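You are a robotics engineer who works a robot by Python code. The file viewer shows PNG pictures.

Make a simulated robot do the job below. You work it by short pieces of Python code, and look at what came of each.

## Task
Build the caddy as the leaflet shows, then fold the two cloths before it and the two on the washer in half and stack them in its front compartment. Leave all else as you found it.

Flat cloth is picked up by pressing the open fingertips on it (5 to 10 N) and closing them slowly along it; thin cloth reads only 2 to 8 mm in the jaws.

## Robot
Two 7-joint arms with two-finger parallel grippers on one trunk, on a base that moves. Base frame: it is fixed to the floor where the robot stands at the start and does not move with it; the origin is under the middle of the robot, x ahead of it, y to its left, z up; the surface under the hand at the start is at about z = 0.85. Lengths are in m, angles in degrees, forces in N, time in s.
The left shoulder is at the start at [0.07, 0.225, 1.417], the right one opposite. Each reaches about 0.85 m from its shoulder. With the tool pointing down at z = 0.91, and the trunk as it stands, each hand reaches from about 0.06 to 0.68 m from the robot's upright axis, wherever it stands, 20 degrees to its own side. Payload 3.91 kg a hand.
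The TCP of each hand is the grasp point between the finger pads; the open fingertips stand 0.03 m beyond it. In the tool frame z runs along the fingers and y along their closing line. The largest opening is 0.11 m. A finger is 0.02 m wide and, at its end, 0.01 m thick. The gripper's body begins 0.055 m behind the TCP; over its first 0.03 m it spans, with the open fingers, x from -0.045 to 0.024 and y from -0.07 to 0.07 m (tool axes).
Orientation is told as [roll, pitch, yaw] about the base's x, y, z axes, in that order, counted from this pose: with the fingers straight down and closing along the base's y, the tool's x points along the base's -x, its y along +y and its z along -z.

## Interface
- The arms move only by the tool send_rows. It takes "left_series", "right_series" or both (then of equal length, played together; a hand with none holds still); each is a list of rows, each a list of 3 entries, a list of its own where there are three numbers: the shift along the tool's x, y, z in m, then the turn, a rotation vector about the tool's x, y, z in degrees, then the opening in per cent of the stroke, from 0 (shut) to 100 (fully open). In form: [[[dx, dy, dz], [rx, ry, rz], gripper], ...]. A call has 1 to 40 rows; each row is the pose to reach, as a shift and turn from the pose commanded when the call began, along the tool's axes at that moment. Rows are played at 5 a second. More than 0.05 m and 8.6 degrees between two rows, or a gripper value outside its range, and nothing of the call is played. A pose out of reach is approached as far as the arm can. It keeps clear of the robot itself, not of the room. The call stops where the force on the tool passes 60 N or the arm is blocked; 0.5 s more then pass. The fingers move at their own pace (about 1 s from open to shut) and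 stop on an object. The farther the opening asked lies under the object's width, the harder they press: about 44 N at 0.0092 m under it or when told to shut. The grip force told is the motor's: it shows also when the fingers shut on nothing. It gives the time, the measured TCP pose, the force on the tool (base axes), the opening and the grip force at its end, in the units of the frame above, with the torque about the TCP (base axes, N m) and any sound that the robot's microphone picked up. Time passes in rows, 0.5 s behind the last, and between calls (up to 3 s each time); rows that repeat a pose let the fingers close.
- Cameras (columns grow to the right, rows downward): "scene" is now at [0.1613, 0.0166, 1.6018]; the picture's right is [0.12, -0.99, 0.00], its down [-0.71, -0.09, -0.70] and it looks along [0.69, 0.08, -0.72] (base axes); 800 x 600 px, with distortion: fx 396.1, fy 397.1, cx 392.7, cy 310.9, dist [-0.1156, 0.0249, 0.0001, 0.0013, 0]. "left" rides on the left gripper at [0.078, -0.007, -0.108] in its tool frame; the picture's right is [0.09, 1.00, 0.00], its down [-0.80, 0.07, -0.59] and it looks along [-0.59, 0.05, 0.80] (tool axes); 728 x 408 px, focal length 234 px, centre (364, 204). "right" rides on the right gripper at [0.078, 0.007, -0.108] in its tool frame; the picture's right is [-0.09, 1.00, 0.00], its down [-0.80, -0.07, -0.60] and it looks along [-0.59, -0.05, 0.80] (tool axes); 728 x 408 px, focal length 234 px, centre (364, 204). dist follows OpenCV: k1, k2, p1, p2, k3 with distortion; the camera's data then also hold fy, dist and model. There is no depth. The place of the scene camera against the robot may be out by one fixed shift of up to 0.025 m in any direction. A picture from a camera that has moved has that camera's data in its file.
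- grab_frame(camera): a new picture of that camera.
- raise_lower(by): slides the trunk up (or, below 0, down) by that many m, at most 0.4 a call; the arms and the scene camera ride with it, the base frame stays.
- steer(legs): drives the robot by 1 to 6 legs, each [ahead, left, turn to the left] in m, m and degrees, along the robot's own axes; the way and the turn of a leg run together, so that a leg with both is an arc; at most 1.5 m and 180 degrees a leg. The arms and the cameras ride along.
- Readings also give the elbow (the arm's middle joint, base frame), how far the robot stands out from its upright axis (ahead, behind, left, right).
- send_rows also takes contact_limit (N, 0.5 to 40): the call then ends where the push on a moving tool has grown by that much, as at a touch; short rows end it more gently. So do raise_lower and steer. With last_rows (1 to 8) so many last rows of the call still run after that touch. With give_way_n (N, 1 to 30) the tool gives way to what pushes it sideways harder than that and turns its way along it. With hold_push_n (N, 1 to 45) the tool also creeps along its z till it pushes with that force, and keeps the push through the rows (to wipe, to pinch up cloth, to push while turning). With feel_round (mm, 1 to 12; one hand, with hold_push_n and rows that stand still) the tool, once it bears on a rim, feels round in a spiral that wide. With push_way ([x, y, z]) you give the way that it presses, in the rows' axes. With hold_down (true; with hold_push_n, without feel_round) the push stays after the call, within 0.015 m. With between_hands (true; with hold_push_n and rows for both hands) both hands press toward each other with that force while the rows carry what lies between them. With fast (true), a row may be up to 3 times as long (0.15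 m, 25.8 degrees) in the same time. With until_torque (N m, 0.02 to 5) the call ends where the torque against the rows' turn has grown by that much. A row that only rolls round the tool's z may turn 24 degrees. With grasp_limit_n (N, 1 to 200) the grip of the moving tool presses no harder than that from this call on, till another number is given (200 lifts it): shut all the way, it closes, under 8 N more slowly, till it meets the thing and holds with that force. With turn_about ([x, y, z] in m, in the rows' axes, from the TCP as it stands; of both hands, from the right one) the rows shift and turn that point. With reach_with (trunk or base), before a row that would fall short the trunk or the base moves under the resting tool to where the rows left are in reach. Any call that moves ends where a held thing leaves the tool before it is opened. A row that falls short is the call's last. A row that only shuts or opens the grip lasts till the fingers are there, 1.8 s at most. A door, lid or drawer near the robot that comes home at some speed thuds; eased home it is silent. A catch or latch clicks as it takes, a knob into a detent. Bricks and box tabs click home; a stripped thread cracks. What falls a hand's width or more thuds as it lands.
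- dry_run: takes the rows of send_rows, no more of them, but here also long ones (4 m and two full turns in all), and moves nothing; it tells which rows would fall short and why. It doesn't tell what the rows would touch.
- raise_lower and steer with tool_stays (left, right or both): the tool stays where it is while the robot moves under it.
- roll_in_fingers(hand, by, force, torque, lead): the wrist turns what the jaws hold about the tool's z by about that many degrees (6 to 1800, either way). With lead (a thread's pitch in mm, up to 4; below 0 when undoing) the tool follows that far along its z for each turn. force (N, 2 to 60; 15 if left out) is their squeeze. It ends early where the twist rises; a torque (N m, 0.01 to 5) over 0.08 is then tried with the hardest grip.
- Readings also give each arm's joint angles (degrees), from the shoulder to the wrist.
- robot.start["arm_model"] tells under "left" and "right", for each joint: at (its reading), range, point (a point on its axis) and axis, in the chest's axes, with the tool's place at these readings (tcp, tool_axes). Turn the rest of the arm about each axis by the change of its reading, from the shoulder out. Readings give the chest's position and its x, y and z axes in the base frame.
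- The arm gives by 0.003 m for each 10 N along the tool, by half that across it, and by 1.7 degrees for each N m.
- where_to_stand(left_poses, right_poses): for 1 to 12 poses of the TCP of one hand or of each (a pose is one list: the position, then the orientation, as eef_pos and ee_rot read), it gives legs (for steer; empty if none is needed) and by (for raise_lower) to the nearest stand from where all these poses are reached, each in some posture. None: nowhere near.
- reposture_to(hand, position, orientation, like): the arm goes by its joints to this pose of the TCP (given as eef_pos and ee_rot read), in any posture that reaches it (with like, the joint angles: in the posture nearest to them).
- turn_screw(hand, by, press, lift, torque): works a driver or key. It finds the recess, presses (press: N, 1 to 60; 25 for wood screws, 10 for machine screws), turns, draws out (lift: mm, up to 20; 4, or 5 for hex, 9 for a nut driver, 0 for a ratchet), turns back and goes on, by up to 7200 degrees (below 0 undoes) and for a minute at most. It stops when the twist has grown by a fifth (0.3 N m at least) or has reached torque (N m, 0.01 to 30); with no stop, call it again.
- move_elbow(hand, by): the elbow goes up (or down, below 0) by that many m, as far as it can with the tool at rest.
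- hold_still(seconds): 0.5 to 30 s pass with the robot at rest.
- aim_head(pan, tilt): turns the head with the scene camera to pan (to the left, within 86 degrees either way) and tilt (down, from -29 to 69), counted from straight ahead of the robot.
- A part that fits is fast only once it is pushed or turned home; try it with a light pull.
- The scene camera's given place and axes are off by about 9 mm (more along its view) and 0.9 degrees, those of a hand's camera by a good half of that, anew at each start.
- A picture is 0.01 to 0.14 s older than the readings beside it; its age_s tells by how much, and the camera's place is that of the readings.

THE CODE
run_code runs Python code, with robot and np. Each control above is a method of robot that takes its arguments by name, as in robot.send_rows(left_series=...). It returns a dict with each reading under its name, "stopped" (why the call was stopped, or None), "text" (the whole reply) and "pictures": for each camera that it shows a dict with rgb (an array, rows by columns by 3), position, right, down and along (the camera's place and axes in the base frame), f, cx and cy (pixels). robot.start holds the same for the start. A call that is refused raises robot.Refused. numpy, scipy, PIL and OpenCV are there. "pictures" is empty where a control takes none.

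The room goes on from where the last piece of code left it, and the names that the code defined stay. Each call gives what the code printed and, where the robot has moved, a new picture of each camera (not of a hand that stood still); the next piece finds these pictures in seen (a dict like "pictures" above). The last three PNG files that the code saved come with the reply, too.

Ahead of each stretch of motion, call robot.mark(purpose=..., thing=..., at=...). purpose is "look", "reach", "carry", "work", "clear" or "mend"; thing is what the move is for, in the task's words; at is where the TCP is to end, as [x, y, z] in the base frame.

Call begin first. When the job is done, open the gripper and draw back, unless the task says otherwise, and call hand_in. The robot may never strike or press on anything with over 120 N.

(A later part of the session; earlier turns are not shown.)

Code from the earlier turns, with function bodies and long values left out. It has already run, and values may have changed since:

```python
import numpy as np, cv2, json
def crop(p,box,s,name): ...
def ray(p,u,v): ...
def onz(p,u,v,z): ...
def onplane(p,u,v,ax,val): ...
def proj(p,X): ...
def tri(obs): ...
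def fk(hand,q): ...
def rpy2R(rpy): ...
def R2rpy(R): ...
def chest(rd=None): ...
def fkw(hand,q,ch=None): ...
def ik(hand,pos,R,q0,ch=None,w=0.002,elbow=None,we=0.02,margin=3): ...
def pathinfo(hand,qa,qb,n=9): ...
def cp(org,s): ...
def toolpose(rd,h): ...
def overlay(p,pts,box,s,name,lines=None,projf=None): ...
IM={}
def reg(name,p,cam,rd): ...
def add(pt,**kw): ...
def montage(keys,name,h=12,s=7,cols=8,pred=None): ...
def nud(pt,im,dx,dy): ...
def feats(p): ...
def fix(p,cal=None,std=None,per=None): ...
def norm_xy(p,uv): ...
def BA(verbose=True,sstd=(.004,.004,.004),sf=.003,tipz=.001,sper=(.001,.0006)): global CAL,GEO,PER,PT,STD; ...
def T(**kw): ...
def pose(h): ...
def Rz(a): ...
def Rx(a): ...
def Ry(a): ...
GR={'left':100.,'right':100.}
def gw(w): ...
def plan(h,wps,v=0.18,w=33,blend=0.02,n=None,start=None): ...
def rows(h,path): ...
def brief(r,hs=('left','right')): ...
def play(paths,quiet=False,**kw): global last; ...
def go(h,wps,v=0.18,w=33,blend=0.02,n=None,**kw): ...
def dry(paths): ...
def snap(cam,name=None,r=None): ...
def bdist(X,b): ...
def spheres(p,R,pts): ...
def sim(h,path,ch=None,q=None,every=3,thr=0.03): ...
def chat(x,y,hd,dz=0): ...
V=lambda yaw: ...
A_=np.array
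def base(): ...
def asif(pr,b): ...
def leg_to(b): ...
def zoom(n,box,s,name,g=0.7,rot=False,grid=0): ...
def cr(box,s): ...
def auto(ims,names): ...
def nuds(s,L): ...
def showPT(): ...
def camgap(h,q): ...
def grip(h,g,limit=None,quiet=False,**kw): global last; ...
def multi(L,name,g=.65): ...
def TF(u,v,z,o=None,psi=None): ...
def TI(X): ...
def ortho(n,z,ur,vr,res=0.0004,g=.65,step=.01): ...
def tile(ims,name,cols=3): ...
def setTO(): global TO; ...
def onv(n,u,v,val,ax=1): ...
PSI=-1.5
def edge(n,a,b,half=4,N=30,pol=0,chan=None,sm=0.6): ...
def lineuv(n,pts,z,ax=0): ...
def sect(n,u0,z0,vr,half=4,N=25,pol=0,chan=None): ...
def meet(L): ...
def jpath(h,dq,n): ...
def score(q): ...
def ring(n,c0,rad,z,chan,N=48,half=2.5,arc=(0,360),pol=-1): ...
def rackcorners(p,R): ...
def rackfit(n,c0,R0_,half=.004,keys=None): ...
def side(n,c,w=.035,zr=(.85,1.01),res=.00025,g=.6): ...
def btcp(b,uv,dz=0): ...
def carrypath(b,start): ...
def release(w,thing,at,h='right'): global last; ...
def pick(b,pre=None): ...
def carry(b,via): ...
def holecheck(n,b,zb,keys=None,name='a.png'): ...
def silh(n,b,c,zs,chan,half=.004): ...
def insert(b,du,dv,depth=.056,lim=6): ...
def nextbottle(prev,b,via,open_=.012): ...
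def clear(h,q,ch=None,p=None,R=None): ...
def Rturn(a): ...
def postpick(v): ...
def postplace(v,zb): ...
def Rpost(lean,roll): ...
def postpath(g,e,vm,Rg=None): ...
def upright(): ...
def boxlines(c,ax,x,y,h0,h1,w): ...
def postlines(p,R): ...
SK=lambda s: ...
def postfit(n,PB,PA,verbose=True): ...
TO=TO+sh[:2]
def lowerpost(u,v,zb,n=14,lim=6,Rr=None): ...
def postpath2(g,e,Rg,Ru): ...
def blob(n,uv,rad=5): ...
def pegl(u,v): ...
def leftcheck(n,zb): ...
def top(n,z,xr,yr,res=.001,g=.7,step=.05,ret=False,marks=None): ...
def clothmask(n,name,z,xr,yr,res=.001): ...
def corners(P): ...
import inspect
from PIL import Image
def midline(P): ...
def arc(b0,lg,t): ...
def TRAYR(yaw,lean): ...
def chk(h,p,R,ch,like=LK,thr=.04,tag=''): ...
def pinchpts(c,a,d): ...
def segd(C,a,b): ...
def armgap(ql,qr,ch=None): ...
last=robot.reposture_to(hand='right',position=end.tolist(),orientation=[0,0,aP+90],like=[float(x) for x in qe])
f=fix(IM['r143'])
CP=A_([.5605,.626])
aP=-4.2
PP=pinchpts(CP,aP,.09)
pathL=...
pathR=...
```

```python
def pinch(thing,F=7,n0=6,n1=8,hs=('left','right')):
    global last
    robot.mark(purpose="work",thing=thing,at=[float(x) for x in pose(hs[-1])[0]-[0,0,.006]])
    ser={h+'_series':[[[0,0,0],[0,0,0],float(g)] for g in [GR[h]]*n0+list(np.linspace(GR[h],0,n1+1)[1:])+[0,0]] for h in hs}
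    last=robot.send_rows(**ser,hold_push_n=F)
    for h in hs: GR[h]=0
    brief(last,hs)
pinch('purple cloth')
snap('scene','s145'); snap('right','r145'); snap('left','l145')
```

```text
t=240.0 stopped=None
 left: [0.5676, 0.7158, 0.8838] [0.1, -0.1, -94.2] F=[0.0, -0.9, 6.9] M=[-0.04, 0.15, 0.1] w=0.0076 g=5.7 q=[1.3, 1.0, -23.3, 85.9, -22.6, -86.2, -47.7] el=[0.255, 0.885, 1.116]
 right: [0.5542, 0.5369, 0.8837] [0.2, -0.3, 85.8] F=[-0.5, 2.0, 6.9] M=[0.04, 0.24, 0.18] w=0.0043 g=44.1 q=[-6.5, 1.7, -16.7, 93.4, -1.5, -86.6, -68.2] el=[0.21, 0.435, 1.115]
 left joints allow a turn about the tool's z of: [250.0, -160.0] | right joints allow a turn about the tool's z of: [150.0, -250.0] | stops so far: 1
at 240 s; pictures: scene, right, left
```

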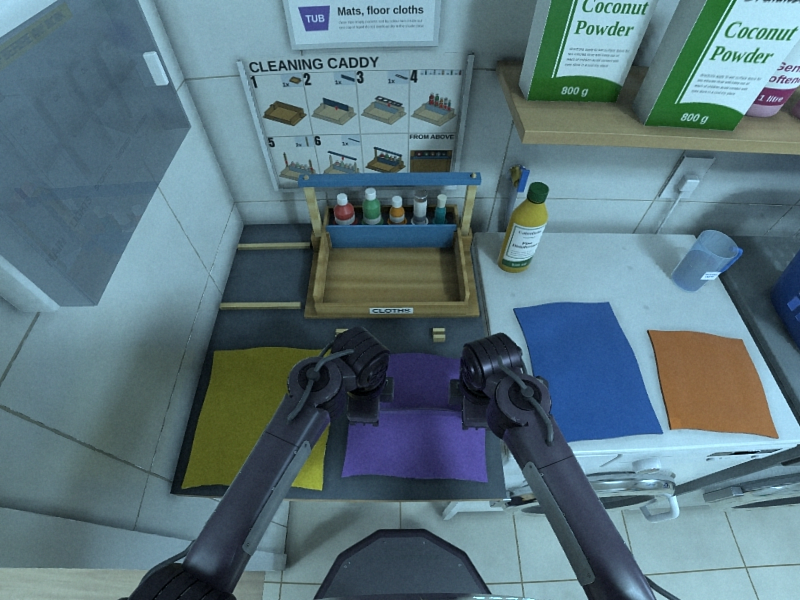

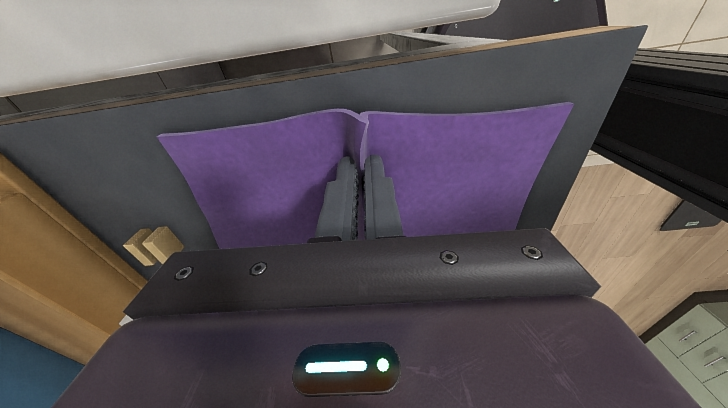

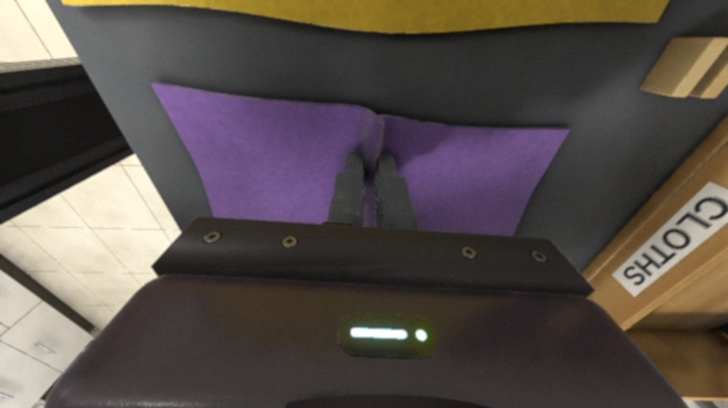

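```python
g_=robot.grab_frame(camera='left'); print({k:g_[k] for k in g_ if 'width' in k or 'gripper' in k})
YW={'left':-90,'right':90}
def pairpose(h,c,a,lean,d,side=0):
    s=1 if h=='left' else -1
    return A_(c)+s*d*(Rz(a)@[0,1,0]), Rz(a)@Ry(-lean)@Rx(side)@V(YW[h])
def pair(wps,d,v=.15,w=33,blend=.02,start=None):
    """wps: (centre, yaw, lean, grip[, side])"""
    W={h:[pairpose(h,x[0],x[1],x[2],d,x[4] if len(x)>4 else 0)+(x[3],) for x in wps] for h in YW}
    n=max(len(plan(h,W[h],v,w,blend,start=start and start[h])) for h in YW)
    return {h:plan(h,W[h],v,w,blend,n=n,start=start and start[h]) for h in YW}
def simpair(P,ch=None,q=None,every=4,thr=.03):
    Q={h:A_(last[h+'_joint angles']) if q is None else q[h] for h in P}; n=len(P['left'])
    for i in range(n):
        s=''; bad=False
        for h in P:
            p,R,_=P[h][i]; Q[h],e,a,pts=ik(h,p,R,Q[h],ch,margin=1.5); c={k:round(v,3) for k,v in clear(h,Q[h],ch).items() if v<thr}; bad|=e>.002
            s+=' | %s %s %s %s'%(p.round(3),Q[h].round().astype(int),c,'ERR %.3f'%e if e>.002 else '')
        if i%every==0 or i==n-1 or bad: print(i,s,'gap %.3f'%armgap(Q['left'],Q['right'],ch))
    return Q
c0=(pose('left')[0]+pose('right')[0])/2
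P1=pair([(c0+[0,0,.08],aP,5,0),([c0[0]+.03,c0[1]+.008,1.04],aP+.5,22,0),([.66,.65,1.065],-2.5,36,0)],.09,v=.12)
Q=simpair(P1); dry(P1)
robot.mark(purpose="work",thing="purple cloth",at=[float(x) for x in P1['right'][-1][0]])
r=play(P1)
snap('scene','s146'); snap('right','r146'); snap('left','l146')
```

```text
{}
0  | [0.568 0.716 0.885] [  2   1 -23  85 -23 -86 -48] {}  | [0.554 0.537 0.885] [ -6   2 -17  93  -1 -87 -68] {}  gap 0.081
4  | [0.569 0.716 0.956] [ -2   1 -22 100 -24 -93 -48] {}  | [0.556 0.537 0.957] [ -8   5 -20 107  -1 -93 -66] {}  gap 0.080
8  | [0.601 0.725 1.036] [  1  10 -27 113 -23 -89 -41] {}  | [0.591 0.546 1.038] [ -3  16 -29 118   2 -89 -56] {}  gap 0.080
12  | [0.663 0.74  1.064] [ 11  22 -35 112 -17 -78 -35] {'lwall': 0.011}  | [0.655 0.56  1.065] [ 10  23 -39 113   5 -80 -49] {}  gap 0.080
13  | [0.664 0.74  1.065] [ 11  23 -35 112 -16 -78 -34] {'lwall': 0.01}  | [0.656 0.56  1.065] [ 10  23 -39 113   5 -80 -49] {}  gap 0.080
every row is in reach
t=243.5 stopped=None
 left: [0.6648, 0.7391, 1.0611] [35.8, 0.3, -92.4] F=[1.1, -2.4, -0.4] M=[0.0, 0.22, 0.2] w=0.004 g=43.8 q=[12.3, 23.8, -37.3, 112.2, -17.1, -78.1, -31.6] el=[0.307, 0.997, 1.146]
 right: [0.6556, 0.5606, 1.0622] [-35.9, 0.4, 87.3] F=[2.4, 1.6, -0.9] M=[-0.24, 0.21, 0.25] w=0.0043 g=44.0 q=[10.1, 25.1, -40.4, 114.4, 3.6, -79.9, -45.7] el=[0.287, 0.321, 1.145]
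 left joints allow a turn about the tool's z of: [260.0, -190.0] | right joints allow a turn about the tool's z of: [170.0, -270.0] | stops so far: 1
at 244 s; pictures: scene, right, left
```

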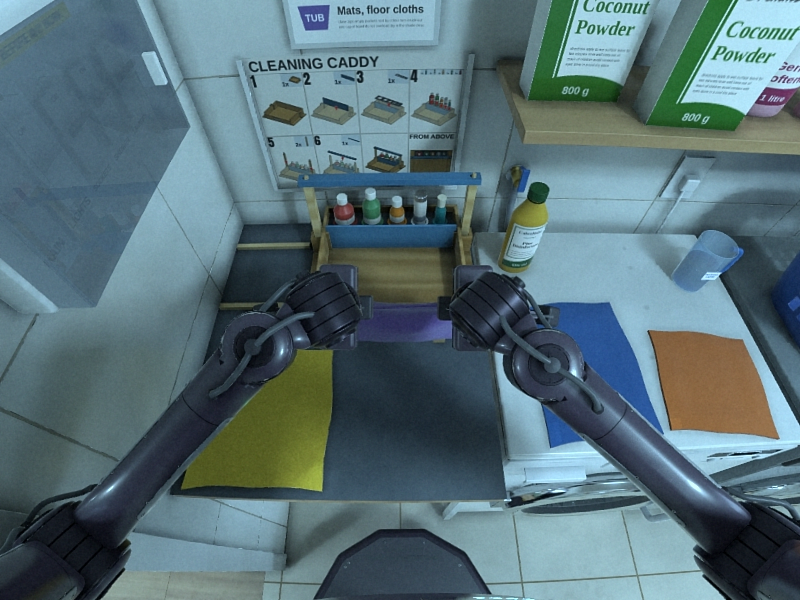

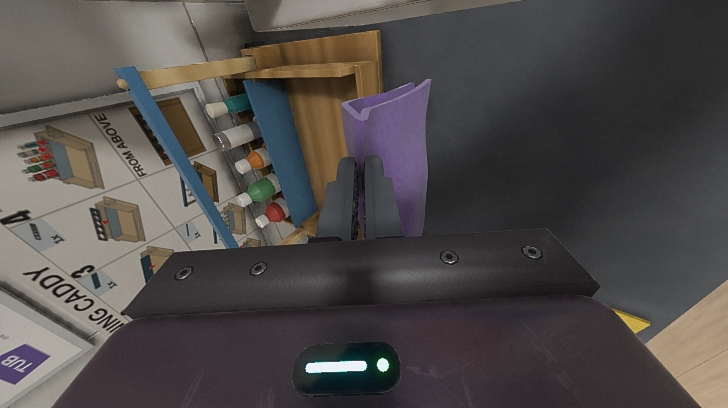

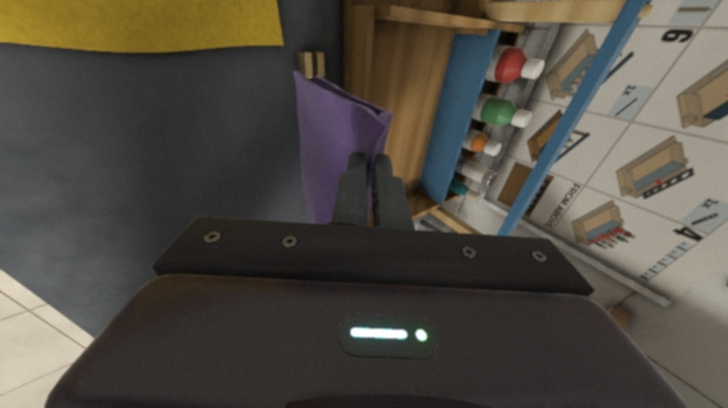

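```python
def onplane(n,uv,p0,nrm):
    f=fix(IM[n]); d=ray(f,*uv); d=d[1] if isinstance(d,tuple) else d; o=f['position']; return o+d*((p0-o)@nrm)/(d@nrm)
c=(pose('left')[0]+pose('right')[0])/2; ey=Rz(-2.5)@[0,1,0]
for uv in [(431,79),(415,83),(360,118),(343,102),(368,110)]: print('R',uv,(onplane('r146',uv,c-.125*ey,ey)-c).round(3))
for uv in [(294,71),(391,113),(381,118)]: print('L',uv,(onplane('l146',uv,c+.125*ey,ey)-c).round(3))
zoom('r146',(300,50,480,250),4,'a.png'); zoom('l146',(260,40,440,240),4,'b.png')
def TC(u,z,v=0): return TF(u,v,z)
P2=pair([(TC(-.24,1.06),PSI,40,0),(TC(-.135,1.005),PSI,42,0)],.09,v=.14)
Q=simpair(P2,every=1,thr=.04)
```

```text
R (431, 79) [ 0.01  -0.126 -0.121]
R (415, 83) [ 0.015 -0.126 -0.103]
R (360, 118) [ 0.003 -0.125 -0.015]
R (343, 102) [ 0.034 -0.127 -0.039]
R (368, 110) [ 0.007 -0.125 -0.028]
L (294, 71) [ 0.028  0.124 -0.149]
L (391, 113) [ 0.023  0.124 -0.011]
L (381, 118) [ 0.012  0.125 -0.005]
0  | [0.667 0.739 1.061] [ 12  23 -36 111 -18 -78 -32] {'lwall': 0.007}  | [0.658 0.561 1.062] [ 11  24 -40 113   3 -80 -46] {}  gap 0.076
1  | [0.68  0.741 1.061] [ 14  22 -35 109 -18 -77 -33] {'lwall': 0.011}  | [0.672 0.563 1.062] [ 12  23 -40 111   3 -79 -47] {}  gap 0.077
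2  | [0.705 0.745 1.061] [ 16  21 -34 105 -19 -74 -34] {'lwall': 0.018}  | [0.696 0.566 1.062] [ 15  20 -39 106   2 -77 -48] {}  gap 0.077
3  | [0.731 0.749 1.061] [ 19  20 -34 100 -19 -72 -35] {'lwall': 0.024}  | [0.723 0.57  1.061] [ 18  17 -38 100   0 -75 -49] {}  gap 0.078
4  | [0.757 0.753 1.06 ] [ 22  19 -33  95 -19 -70 -36] {'lwall': 0.03}  | [0.75  0.573 1.061] [ 21  15 -37  95   0 -73 -49] {}  gap 0.079
5  | [0.784 0.757 1.06 ] [ 26  17 -33  89 -19 -67 -37] {'lwall': 0.036}  | [0.777 0.577 1.06 ] [ 25  12 -37  89  -1 -70 -50] {}  gap 0.079
6  | [0.81  0.76  1.057] [ 29  16 -34  83 -18 -64 -38] {'fuse': 0.034}  | [0.803 0.58  1.058] [ 28  10 -36  82  -2 -67 -50] {}  gap 0.080
7  | [0.834 0.76  1.048] [ 33  15 -35  76 -16 -60 -39] {'fuse': 0.031}  | [0.828 0.58  1.049] [ 32   8 -36  75  -2 -63 -51] {}  gap 0.080
8  | [0.858 0.76  1.036] [ 37  13 -37  68 -14 -56 -40] {'fuse': 0.032}  | [0.852 0.58  1.037] [ 35   6 -36  67  -2 -59 -51] {}  gap 0.080
9  | [0.882 0.759 1.024] [ 41  10 -38  59 -13 -51 -42] {'fuse': 0.027}  | [0.876 0.579 1.024] [ 39   4 -36  57  -2 -53 -52] {}  gap 0.080
10  | [0.904 0.759 1.012] [ 45   7 -39  48 -11 -45 -43] {'fuse': 0.026}  | [0.898 0.579 1.012] [ 44   1 -36  46  -2 -48 -52] {}  gap 0.080
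11  | [0.915 0.758 1.006] [ 48   5 -39  41 -10 -42 -44] {'fuse': 0.025, 'handle': 0.037}  | [0.91  0.578 1.006] [ 47  -2 -36  39  -2 -44 -52] {}  gap 0.080
12  | [0.917 0.758 1.005] [ 48   4 -40  40 -10 -41 -44] {'fuse': 0.025, 'handle': 0.035}  | [0.912 0.578 1.005] [ 48  -2 -36  37  -2 -43 -52] {'handle': 0.038}  gap 0.080
at 244 s; pictures: a.png, b.png
```

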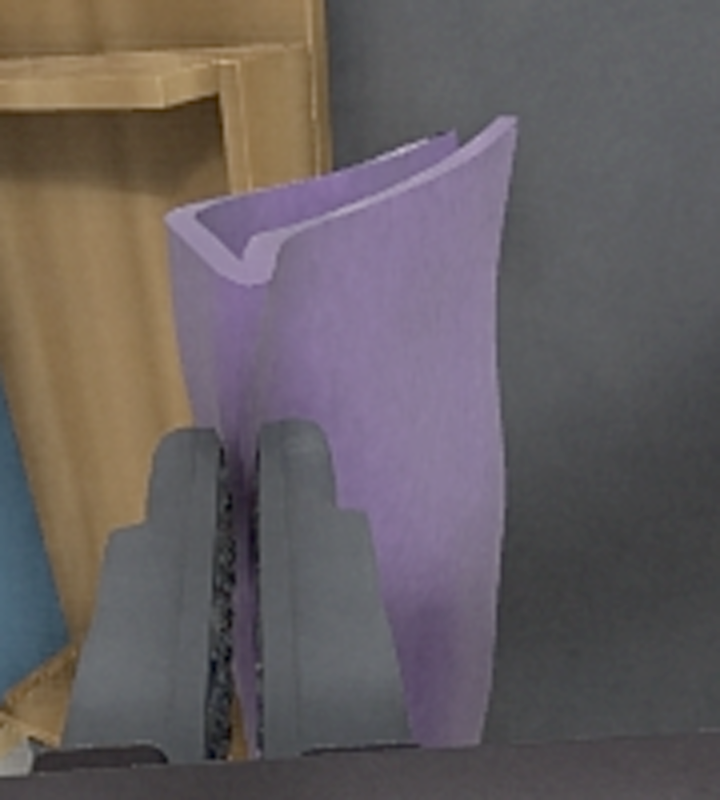

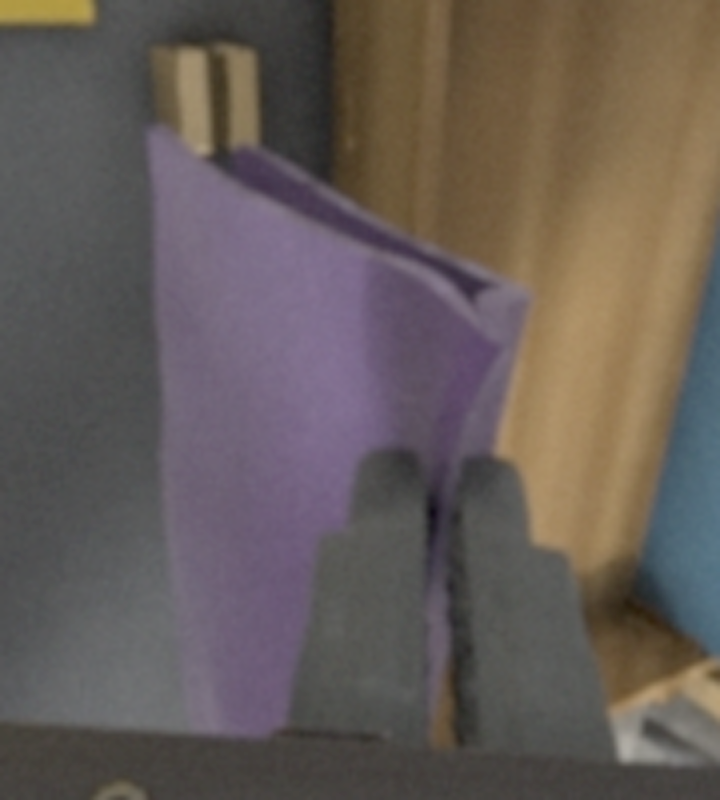

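```python
robot.mark(purpose="carry",thing="purple cloth",at=[float(x) for x in TF(-.235,-.09,.895)])
last=robot.move_elbow(hand='left',by=-0.02); brief(last)
P2=pair([(TC(-.24,1.06),PSI,40,0),(TC(-.135,1.005),PSI,42,0)],.09,v=.14)
Q=simpair(P2,every=2,thr=.04)
```

```text
t=245.4 stopped=None
 left: [0.6639, 0.7388, 1.0609] [35.8, 0.2, -92.5] F=[-0.6, -1.9, -0.2] M=[-0.08, 0.13, 0.19] w=0.004 g=44.1 q=[7.8, 17.3, -40.7, 111.8, 27.0, -77.7, -74.9] el=[0.286, 0.964, 1.129]
 right: [0.6553, 0.5603, 1.0615] [-36.2, 0.3, 87.3] F=[2.0, 1.2, -1.1] M=[-0.11, 0.18, 0.32] w=0.0043 g=44.1 q=[10.2, 25.4, -40.7, 114.4, 3.8, -79.6, -45.5] el=[0.287, 0.32, 1.145]
 stops so far: 1
0  | [0.666 0.739 1.061] [  7  16 -39 111  26 -77 -76] {}  | [0.658 0.561 1.061] [ 11  25 -41 113   4 -80 -46] {}  gap 0.077
2  | [0.704 0.745 1.061] [  9  11 -33 105  21 -74 -78] {}  | [0.696 0.566 1.061] [ 15  20 -39 106   2 -77 -47] {}  gap 0.078
4  | [0.757 0.753 1.06 ] [ 14   5 -27  95  16 -70 -79] {}  | [0.75  0.573 1.061] [ 21  15 -37  95   0 -73 -49] {}  gap 0.079
6  | [0.809 0.76  1.057] [ 21   2 -22  84  12 -65 -80] {}  | [0.803 0.58  1.058] [ 28  10 -36  82  -2 -67 -50] {}  gap 0.080
8  | [0.858 0.76  1.036] [ 29  -1 -19  68   9 -57 -79] {}  | [0.852 0.58  1.037] [ 35   6 -36  67  -2 -59 -51] {}  gap 0.080
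10  | [0.903 0.759 1.012] [ 38  -4 -17  49   6 -46 -78] {}  | [0.898 0.579 1.012] [ 44   0 -36  46  -2 -48 -52] {}  gap 0.080
12  | [0.917 0.758 1.005] [ 43  -5 -17  40   6 -42 -77] {'handle': 0.035}  | [0.912 0.578 1.005] [ 48  -2 -36  37  -2 -43 -52] {'handle': 0.038}  gap 0.080
at 246 s; pictures: scene
```

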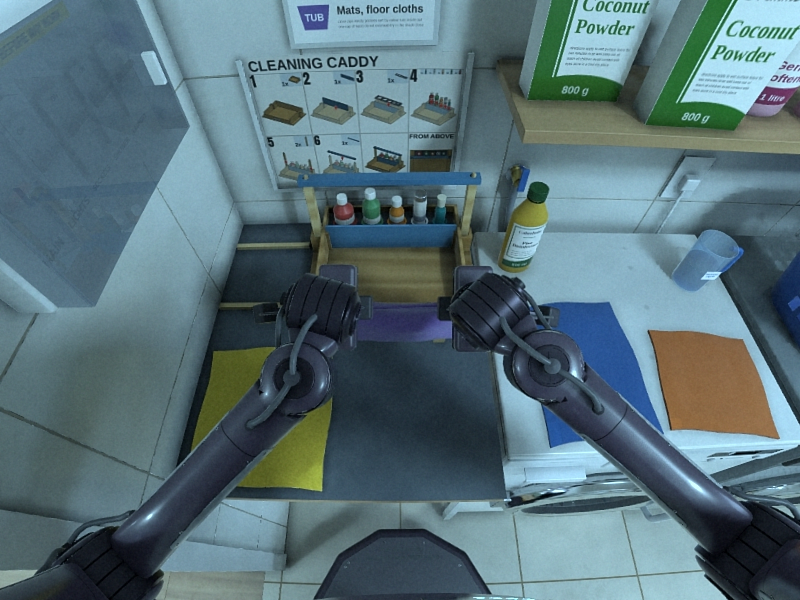

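```python
p,R=toolpose(IM['r146']['r'],'right') if 'r' in IM['r146'] else pose('right')
for uv in [(368,157),(381,157),(385,177),(391,178),(402,236),(366,236),(340,158),(338,181),(327,183),(316,236)]:
    print(uv,(R.T@(onplane('r146',uv,p+R[:,0]*.01,R[:,0])-p)).round(4))
```

```text
(368, 157) [0.01   0.0036 0.0252]
(381, 157) [0.01   0.0112 0.0238]
(385, 177) [0.01   0.0116 0.0004]
(391, 178) [ 0.01    0.0145 -0.0011]
(402, 236) [ 0.01    0.0141 -0.0422]
(366, 236) [ 0.01    0.0012 -0.0409]
(340, 158) [ 0.01   -0.0132  0.027 ]
(338, 181) [ 0.01   -0.0123  0.    ]
(327, 183) [ 0.01   -0.0178 -0.0011]
(316, 236) [ 0.01   -0.0175 -0.0391]
at 246 s; pictures: none, as the robot has not moved
```

```python
def tip(u,h,lean,z0=.862,v=0): 
    s,c_=np.sin(np.radians(lean)),np.cos(np.radians(lean)); return TF(u-.03*s,v,z0+h+.03*c_)
P2=pair([(TC(-.245,1.062),PSI,40,0),(tip(-.102,.127,42),PSI,42,0)],.09,v=.13)
Q=simpair(P2,every=4,thr=.04); dry(P2)
r=play(P2)
snap('scene','s147'); snap('right','r147'); snap('left','l147')
```

```text
0  | [0.666 0.739 1.061] [  7  16 -39 111  26 -77 -76] {}  | [0.658 0.561 1.062] [ 11  25 -41 113   4 -80 -46] {}  gap 0.077
4  | [0.751 0.752 1.062] [ 14   6 -27  96  17 -71 -79] {}  | [0.744 0.573 1.062] [ 21  15 -37  96   0 -74 -49] {}  gap 0.079
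8  | [0.849 0.76  1.045] [ 27  -1 -20  72   9 -59 -80] {}  | [0.843 0.58  1.045] [ 34   7 -36  70  -2 -61 -51] {}  gap 0.080
12  | [0.928 0.758 1.012] [ 46  -6 -16  36   5 -41 -77] {'handle': 0.035}  | [0.923 0.578 1.012] [ 51  -4 -35  32  -2 -42 -53] {'handle': 0.037}  gap 0.080
13  | [0.93  0.758 1.011] [ 47  -6 -16  35   5 -41 -77] {'handle': 0.033}  | [0.925 0.578 1.011] [ 52  -4 -35  30  -2 -41 -53] {'handle': 0.035}  gap 0.080
every row is in reach
t=249.8 stopped=None
 left: [0.9294, 0.7583, 1.0125] [41.9, -0.1, -91.6] F=[0.1, -3.1, 0.5] M=[0.01, 0.15, 0.3] w=0.004 g=44.4 q=[44.4, -5.4, -17.3, 39.5, 5.3, -42.9, -76.8] el=[0.452, 0.85, 1.216]
 right: [0.9245, 0.5793, 1.0125] [-41.7, -0.2, 88.5] F=[1.5, 3.3, -1.2] M=[-0.32, -0.02, 0.18] w=0.004 g=44.3 q=[48.8, -2.6, -34.3, 36.5, -1.9, -43.7, -53.6] el=[0.461, 0.459, 1.231]
 left joints allow a turn about the tool's z of: [230.0, -50.0] | right joints allow a turn about the tool's z of: [90.0, -230.0] | stops so far: 1
at 250 s; pictures: scene, right, left
```

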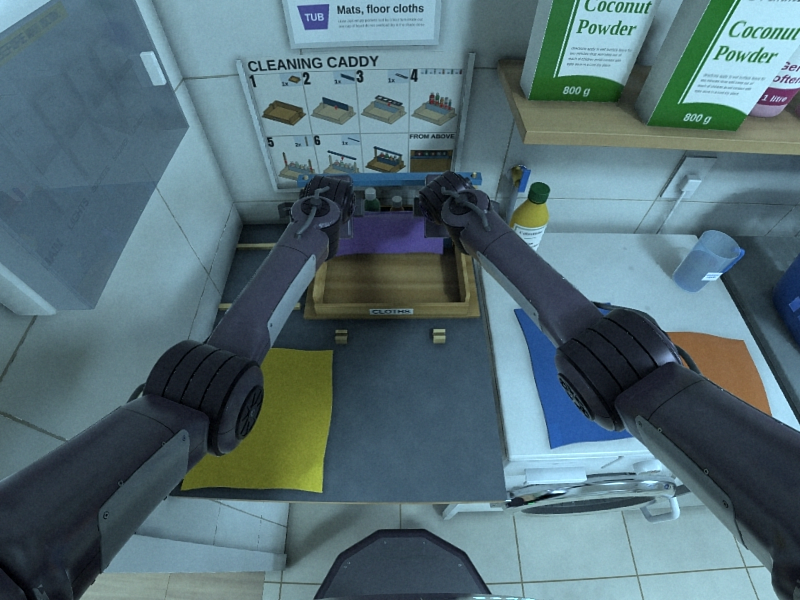

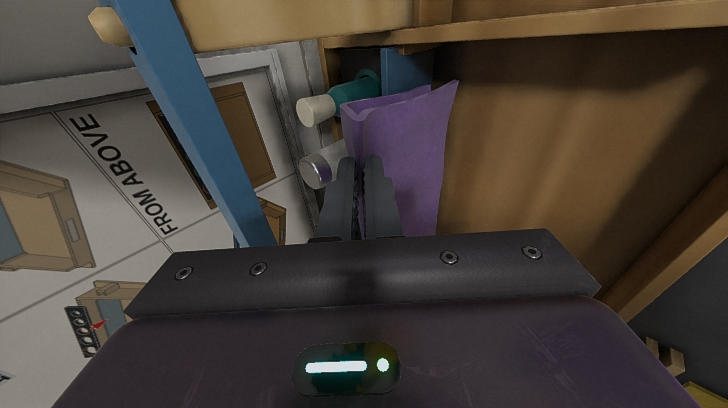

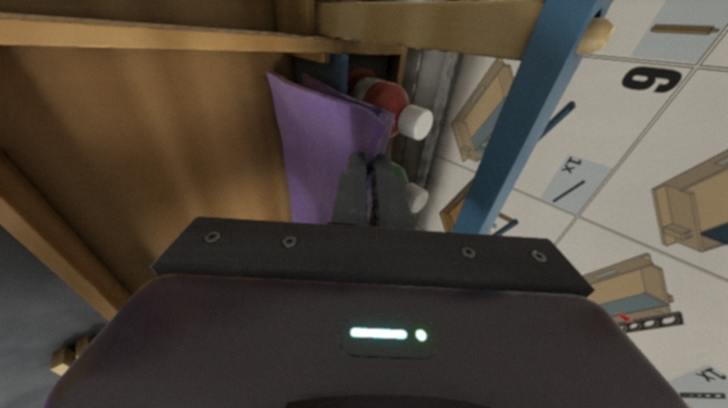

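```python
P3=pair([(tip(-.217,.016,42),PSI,42,0)],.09,v=.07,blend=.008)
Q=simpair(P3,every=4,thr=.03); dry(P3)
r=play(P3)
snap('scene','s148'); snap('right','r148'); snap('left','l148')
```

```text
0  | [0.928 0.758 1.011] [ 45  -6 -17  37   5 -42 -77] {}  | [0.923 0.579 1.011] [ 50  -4 -34  34  -2 -43 -54] {}  gap 0.080
4  | [0.892 0.759 0.976] [ 36  -4 -19  47   7 -42 -77] {}  | [0.887 0.58  0.976] [ 41   0 -37  44   1 -44 -53] {}  gap 0.080
8  | [0.852 0.76  0.937] [ 28  -3 -20  53   9 -40 -77] {'tray': 0.011}  | [0.848 0.58  0.937] [ 34   2 -40  50   5 -43 -53] {'tray': 0.014}  gap 0.080
12  | [0.816 0.761 0.902] [ 22  -2 -22  56  10 -37 -77] {'tray': 0.02}  | [0.812 0.581 0.902] [ 28   4 -43  53   9 -40 -52] {'tray': 0.02}  gap 0.080
13  | [0.815 0.761 0.9  ] [ 21  -2 -22  56  10 -36 -77] {'tray': 0.019}  | [0.81  0.581 0.9  ] [ 28   4 -43  53   9 -40 -52] {'tray': 0.019}  gap 0.080
every row is in reach
t=254.2 stopped=None
 left: [0.8145, 0.7615, 0.9001] [42.2, -0.1, -91.4] F=[0.4, -4.8, 1.0] M=[0.0, 0.27, 0.19] w=0.004 g=44.1 q=[20.5, -1.8, -21.5, 57.4, 11.1, -36.7, -77.7] el=[0.352, 0.869, 1.141]
 right: [0.8098, 0.5805, 0.8998] [-42.2, 0.0, 88.8] F=[3.1, 3.8, -0.5] M=[-0.14, 0.32, 0.45] w=0.004 g=43.9 q=[27.7, 5.3, -43.7, 55.0, 8.8, -40.5, -51.7] el=[0.377, 0.422, 1.156]
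 left joints allow a turn about the tool's z of: [230.0, -20.0] | right joints allow a turn about the tool's z of: [60.0, -240.0] | stops so far: 1
at 254 s; pictures: scene, right, left
```

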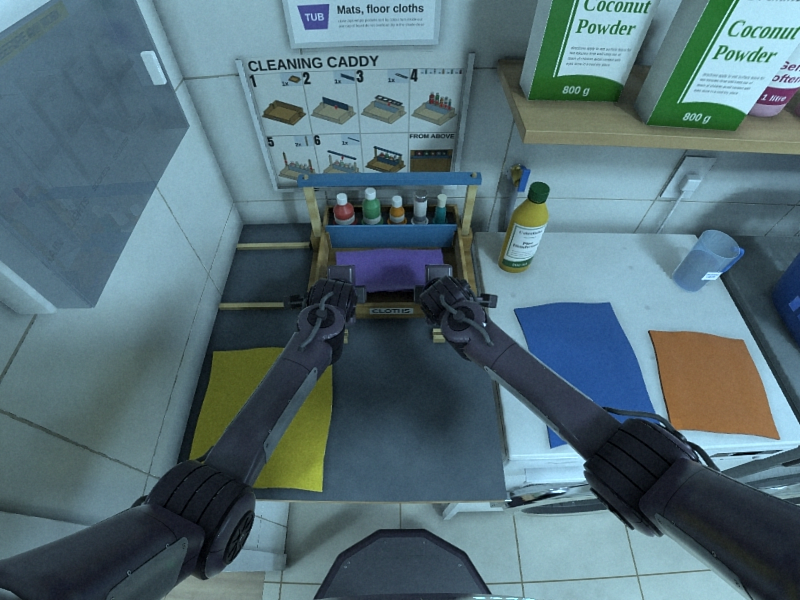

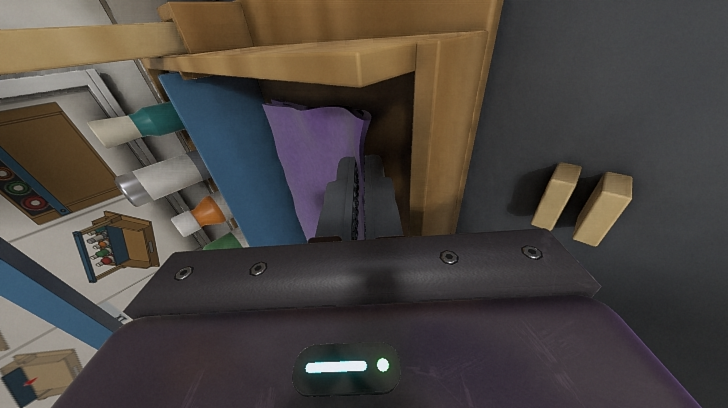

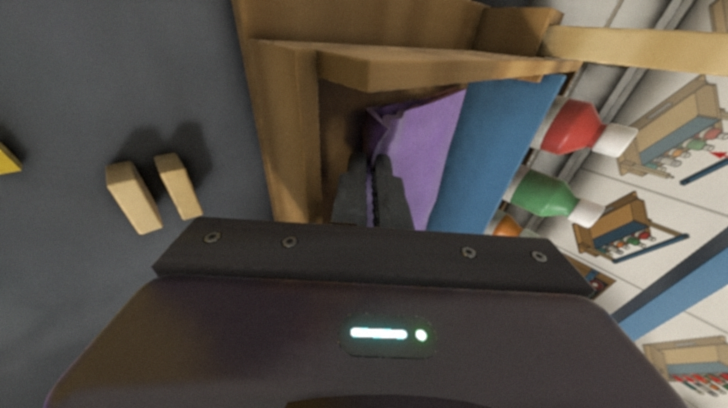

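```python
zoom('r148',(240,70,440,250),5,'a.png',g=.55); zoom('l148',(310,60,510,240),5,'b.png',g=.55); zoom('s148',(300,220,480,330),6,'c.png',g=.6)
```

```text
at 254 s; pictures: a.png, b.png, c.png
```

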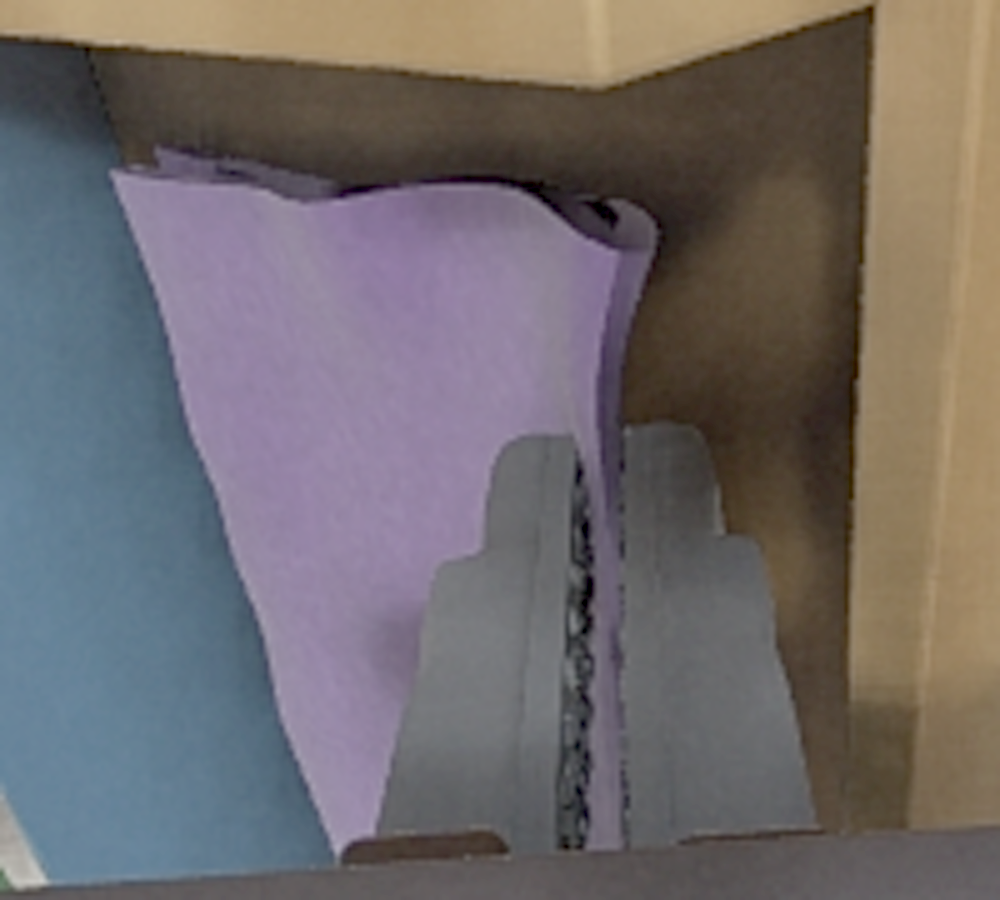

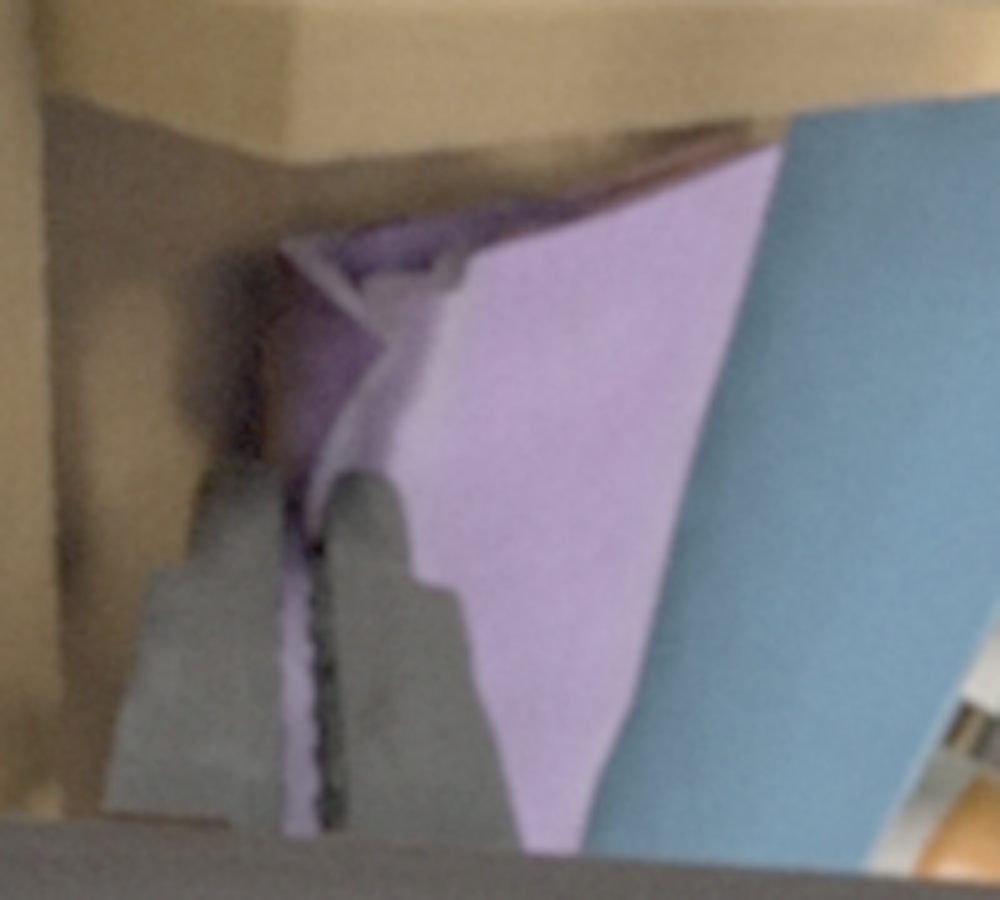

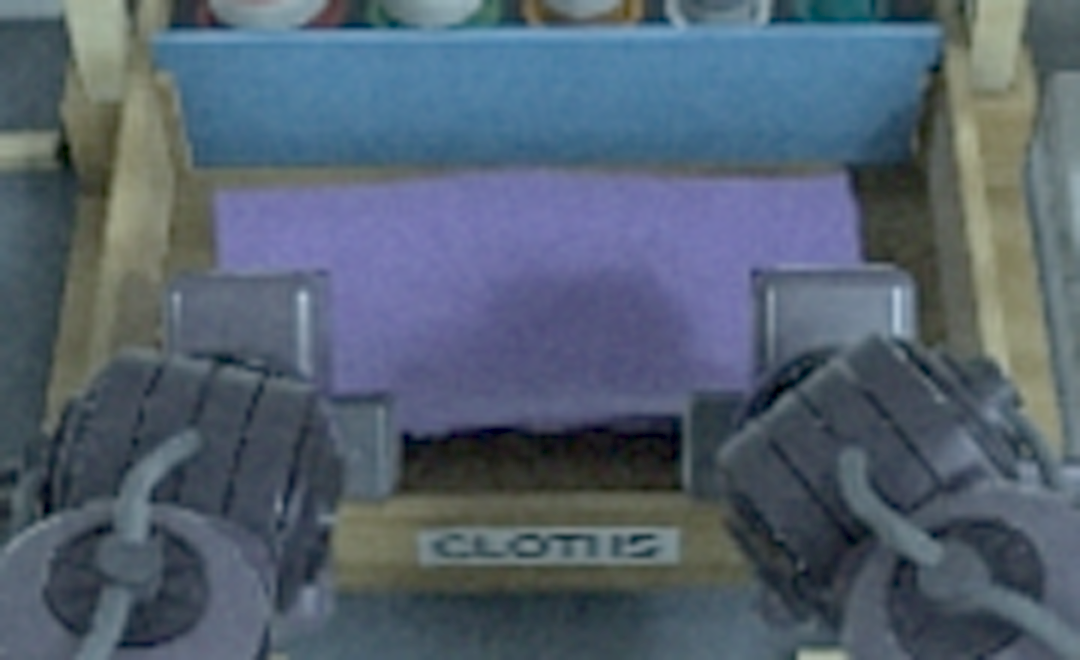

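```python
Py=clothmask('s146','yellow',.854,(.39,.75),(.77,1.06)); 
CY=A_([.568,.918]); aY=0
YW={'left':90,'right':90}
def best(h,p,R,ch,seeds):
    out=[]
    for like in seeds:
        q,e,a,pts=ik(h,p,R,like,ch)
        if e<.001 and a<.5: out.append((q,pts,clear(h,q,ch)))
    return out
for S in [(0.153,.661,0),(0.14,.70,0),(0.13,.74,0),(0.15,.68,12)]:
    ch=chat(*S); print(S)
    for side in (7,):
        qs={}
        for h in YW:
            p,R=pairpose(h,[CY[0],CY[1],.884],aY,0,.088,side)
            for q,pts,c in best(h,p,R,ch,[[0,0,0,90,0,-87,100],[0,15,-10,90,0,-87,100]] if h=='left' else [[10,0,-45,80,0,-87,-50],[10,15,-55,80,0,-87,-50]]):
                print('  ',h,p.round(3),q.round(),'wrist',pts[5].round(2),'el',pts[3].round(2),{k:round(v,3) for k,v in c.items() if v<.05}); qs[h]=q
        if len(qs)==2: print('   gap',round(armgap(qs['left'],qs['right'],ch),3))
YW={'left':-90,'right':90}
```

```text
(0.153, 0.661, 0)
   left [0.568 1.006 0.884] [ -5.   7.  11.  89.  -9. -85.  88.] wrist [0.57 0.98 1.07] el [0.22 0.92 1.12] {'lwall': 0.014}
   left [0.568 1.006 0.884] [ -5.   7.  11.  89.  -9. -85.  88.] wrist [0.57 0.98 1.07] el [0.22 0.92 1.12] {'lwall': 0.014}
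   right [0.568 0.83  0.884] [ 21. -20. -41.  49. -16. -73. -29.] wrist [0.57 0.81 1.07] el [0.34 0.55 1.16] {'trunk': 0.042}
   right [0.568 0.83  0.884] [ 21. -20. -41.  49. -16. -73. -29.] wrist [0.57 0.81 1.07] el [0.34 0.55 1.16] {'trunk': 0.042}
   gap 0.02
(0.14, 0.7, 0)
   left [0.568 1.006 0.884] [ -3.   7.   4.  89.  -6. -85.  92.] wrist [0.57 0.98 1.07] el [0.21 0.96 1.12] {'lwall': 0.014}
   left [0.568 1.006 0.884] [ -3.   7.   4.  89.  -6. -85.  92.] wrist [0.57 0.98 1.07] el [0.21 0.96 1.12] {'lwall': 0.014}
   right [0.568 0.83  0.884] [ 16. -18. -36.  57.  -2. -76. -49.] wrist [0.57 0.81 1.07] el [0.3  0.58 1.15] {'trunk': 0.021}
   right [0.568 0.83  0.884] [ 16. -18. -36.  57.  -3. -76. -48.] wrist [0.57 0.81 1.07] el [0.3  0.58 1.15] {'trunk': 0.022}
   gap 0.02
(0.13, 0.74, 0)
   left [0.568 1.006 0.884] [ -2.   7.  -3.  88.  -3. -86.  96.] wrist [0.57 0.98 1.07] el [0.21 1.   1.12] {'lwall': 0.014}
   left [0.568 1.006 0.884] [ -2.   7.  -3.  88.  -3. -86.  96.] wrist [0.57 0.98 1.07] el [0.21 1.   1.12] {'lwall': 0.014}
   right [0.568 0.83  0.884] [ 13. -15. -32.  63.  -4. -78. -52.] wrist [0.57 0.81 1.07] el [0.28 0.6  1.14] {'trunk': 0.018}
   right [0.568 0.83  0.884] [ 13. -14. -32.  63.  -5. -78. -51.] wrist [0.57 0.81 1.07] el [0.28 0.6  1.14] {'trunk': 0.019}
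   gap 0.02
(0.15, 0.68, 12)
   left [0.568 1.006 0.884] [  6.   7.  -8.  80.  -7. -85.  92.] wrist [0.57 0.98 1.07] el [0.21 0.95 1.12] {'lwall': 0.014}
   left [0.568 1.006 0.884] [  6.   7.  -8.  80.  -7. -85.  92.] wrist [0.57 0.98 1.07] el [0.21 0.95 1.12] {'lwall': 0.014}
   right [0.568 0.83  0.884] [ 10. -12. -30.  69.   1. -79. -47.] wrist [0.57 0.81 1.07] el [0.32 0.56 1.13] {'trunk': 0.012}
   right [0.568 0.83  0.884] [ 10. -12. -30.  69.  -0. -79. -46.] wrist [0.57 0.81 1.07] el [0.32 0.56 1.13] {'trunk': 0.013}
   gap 0.02
at 254 s; pictures: none, as the robot has not moved
```

```python
def letgo(thing,ends,w0=.018):
    global last
    robot.mark(purpose="clear",thing=thing,at=[float(x) for x in ends['right'][0]])
    last=robot.send_rows(**{h+'_series':[[[0,0,0],[0,0,0],gw(w0)]] for h in ends})
    for h in ends: GR[h]=gw(w0)
    brief(last)
def backout(ends,v=.12):
    W={}
    for h in ends:
        p,R=pose(h); W[h]=[(p-R[:,2]*.035,R,gw(.03)),(ends[h][0],ends[h][1],gw(.05))]
    n=max(len(plan(h,W[h],v,33,.012)) for h in W)
    return {h:plan(h,W[h],v,33,.012,n=n) for h in W}
ends={'left':(A_([.715,.79,1.0]),Rz(PSI)@Ry(-38)@V(-75)),'right':(A_([.715,.585,1.0]),Rz(PSI)@Ry(-36)@V(90))}
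Pb=backout(ends); Q=simpair(Pb,every=2,thr=.04); dry(Pb)
letgo('purple cloth',ends)
Pb=backout(ends); r=play(Pb)
snap('scene','s149'); snap('right','r149'); snap('left','l149')
zoom('s149',(300,220,480,330),6,'c.png',g=.6)
```

```text
0  | [0.812 0.762 0.903] [ 21  -2 -21  57  11 -37 -78] {'tray': 0.021}  | [0.808 0.581 0.902] [ 28   5 -44  55   9 -41 -52] {'tray': 0.021}  gap 0.082
2  | [0.787 0.764 0.929] [ 14   0 -22  70  13 -43 -79] {}  | [0.784 0.581 0.928] [ 24   9 -44  67  10 -48 -53] {}  gap 0.083
4  | [0.757 0.774 0.959] [  8   1 -20  83  15 -51 -78] {}  | [0.755 0.583 0.958] [ 20  12 -43  79  10 -57 -53] {}  gap 0.092
6  | [0.728 0.785 0.987] [  3   1 -19  94  18 -58 -77] {}  | [0.727 0.584 0.988] [ 17  14 -42  90   9 -65 -54] {}  gap 0.098
8  | [0.715 0.79  1.   ] [  1   2 -18  98  19 -61 -76] {}  | [0.715 0.585 1.   ] [ 16  15 -42  93   9 -68 -54] {}  gap 0.100
every row is in reach
t=254.9 stopped=None
 left: [0.8155, 0.7621, 0.9005] [42.1, -0.1, -91.4] F=[1.4, -1.1, 1.8] M=[0.05, 0.12, 0.16] w=0.0178 g=0.0 q=[20.6, -1.8, -21.5, 57.3, 11.1, -36.8, -77.6] el=[0.353, 0.869, 1.141]
 right: [0.8113, 0.5787, 0.9006] [-42.1, -0.1, 88.7] F=[5.3, 0.9, 0.8] M=[-0.28, 0.15, 0.25] w=0.0178 g=0.0 q=[27.8, 5.4, -43.4, 55.0, 8.5, -40.6, -51.7] el=[0.377, 0.421, 1.156]
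 left joints allow a turn about the tool's z of: [230.0, -20.0] | right joints allow a turn about the tool's z of: [60.0, -240.0] | stops so far: 1
t=257.9 stopped=None
 left: [0.7152, 0.7893, 0.9986] [37.3, -9.0, -79.6] F=[1.6, -1.7, -0.2] M=[0.02, 0.14, 0.17] w=0.0505 g=0.0 q=[0.7, 2.1, -19.7, 98.6, 20.7, -60.4, -76.9] el=[0.253, 0.892, 1.115]
 right: [0.7149, 0.5866, 0.9983] [-36.0, 0.0, 88.5] F=[1.9, -0.6, -1.0] M=[-0.19, -0.09, 0.38] w=0.0502 g=0.1 q=[14.9, 15.0, -41.6, 93.8, 10.3, -68.2, -55.3] el=[0.314, 0.371, 1.136]
 left joints allow a turn about the tool's z of: [260.0, -20.0] | right joints allow a turn about the tool's z of: [90.0, -260.0] | stops so far: 1
at 258 s; pictures: scene, right, left, c.png
```

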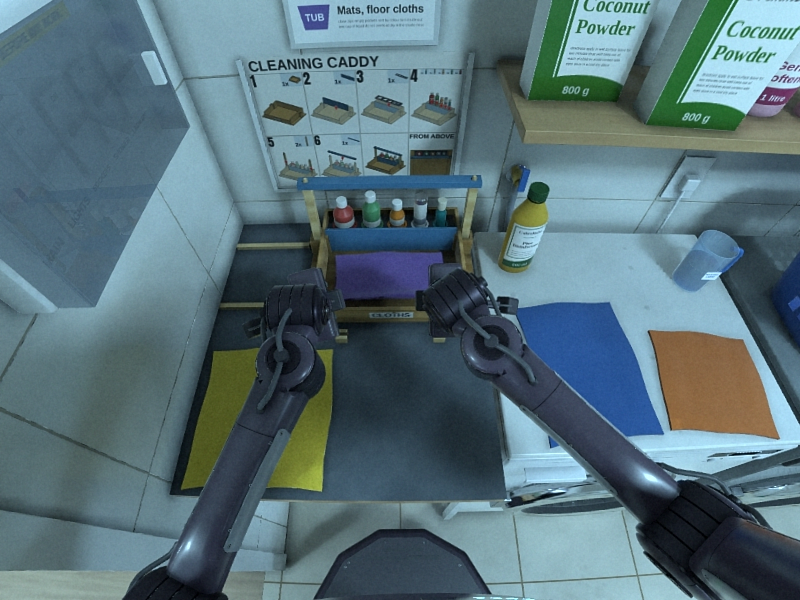

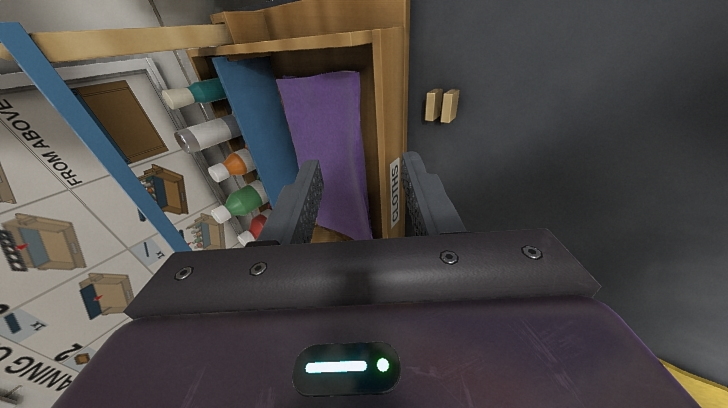

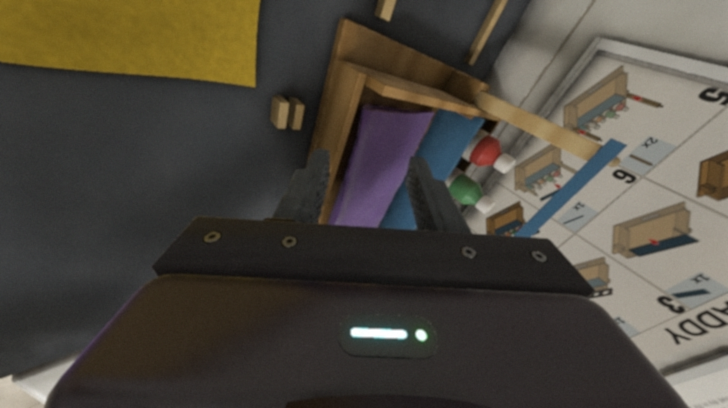

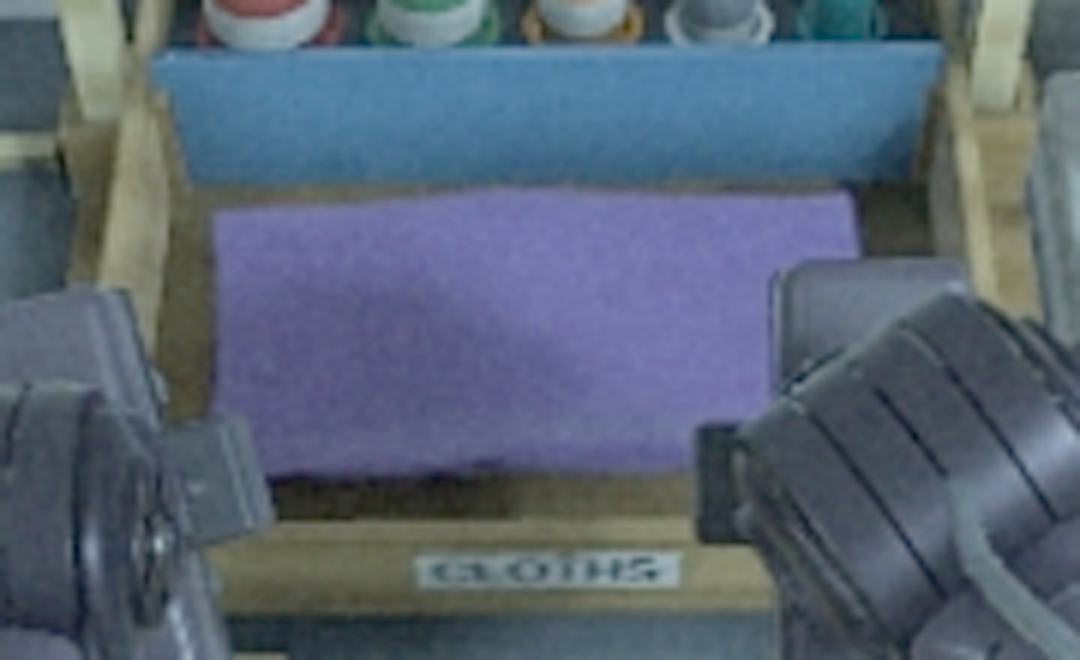

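```python
a=top('s145',.897,(.72,1.08),(.45,.88),.0007); b=top('s149',.897,(.72,1.08),(.45,.88),.0007)
tile([a,b],'a.png',2)
zoom('s145',(280,160,500,330),4,'b.png',g=.6); zoom('s149',(280,160,500,330),4,'c.png',g=.6)
print(TO)
def shift(n0,n1,z,xr,yr):
    A,xs,ys=top(n0,z,xr,yr,.0005,ret=True); B,_,_=top(n1,z,(xr[0]-.025,xr[1]+.025),(yr[0]-.025,yr[1]+.025),.0005,ret=True)
    m=cv2.matchTemplate(B,A,cv2.TM_CCOEFF_NORMED); i,j=np.unravel_index(m.argmax(),m.shape); return round(-(i-50)*.0005,4),round(-(j-50)*.0005,4),round(float(m.max()),2)
for n in ('s148','s149'):
    print(n,'label',shift('s145',n,.88,(.75,.80),(.61,.73)),'Lpeg',shift('s145',n,1.067,(.955,1.0),(.80,.86)),'Rpeg',shift('s145',n,1.067,(.945,.99),(.47,.53)),'wall',shift('s145',n,.85,(.97,1.02),(.89,1.0)))
```

```text
[1.0496 0.6647]
s148 label (np.float64(0.0005), np.float64(0.0), 0.81) Lpeg (np.float64(0.0), np.float64(0.0), 0.97) Rpeg (np.float64(-0.0005), np.float64(0.0), 0.97) wall (np.float64(-0.0005), np.float64(-0.002), 0.99)
s149 label (np.float64(-0.0105), np.float64(0.0005), 0.7) Lpeg (np.float64(-0.0095), np.float64(0.0), 0.72) Rpeg (np.float64(-0.0095), np.float64(0.0005), 0.95) wall (np.float64(-0.0005), np.float64(0.0), 0.99)
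at 258 s; pictures: a.png, b.png, c.png
```

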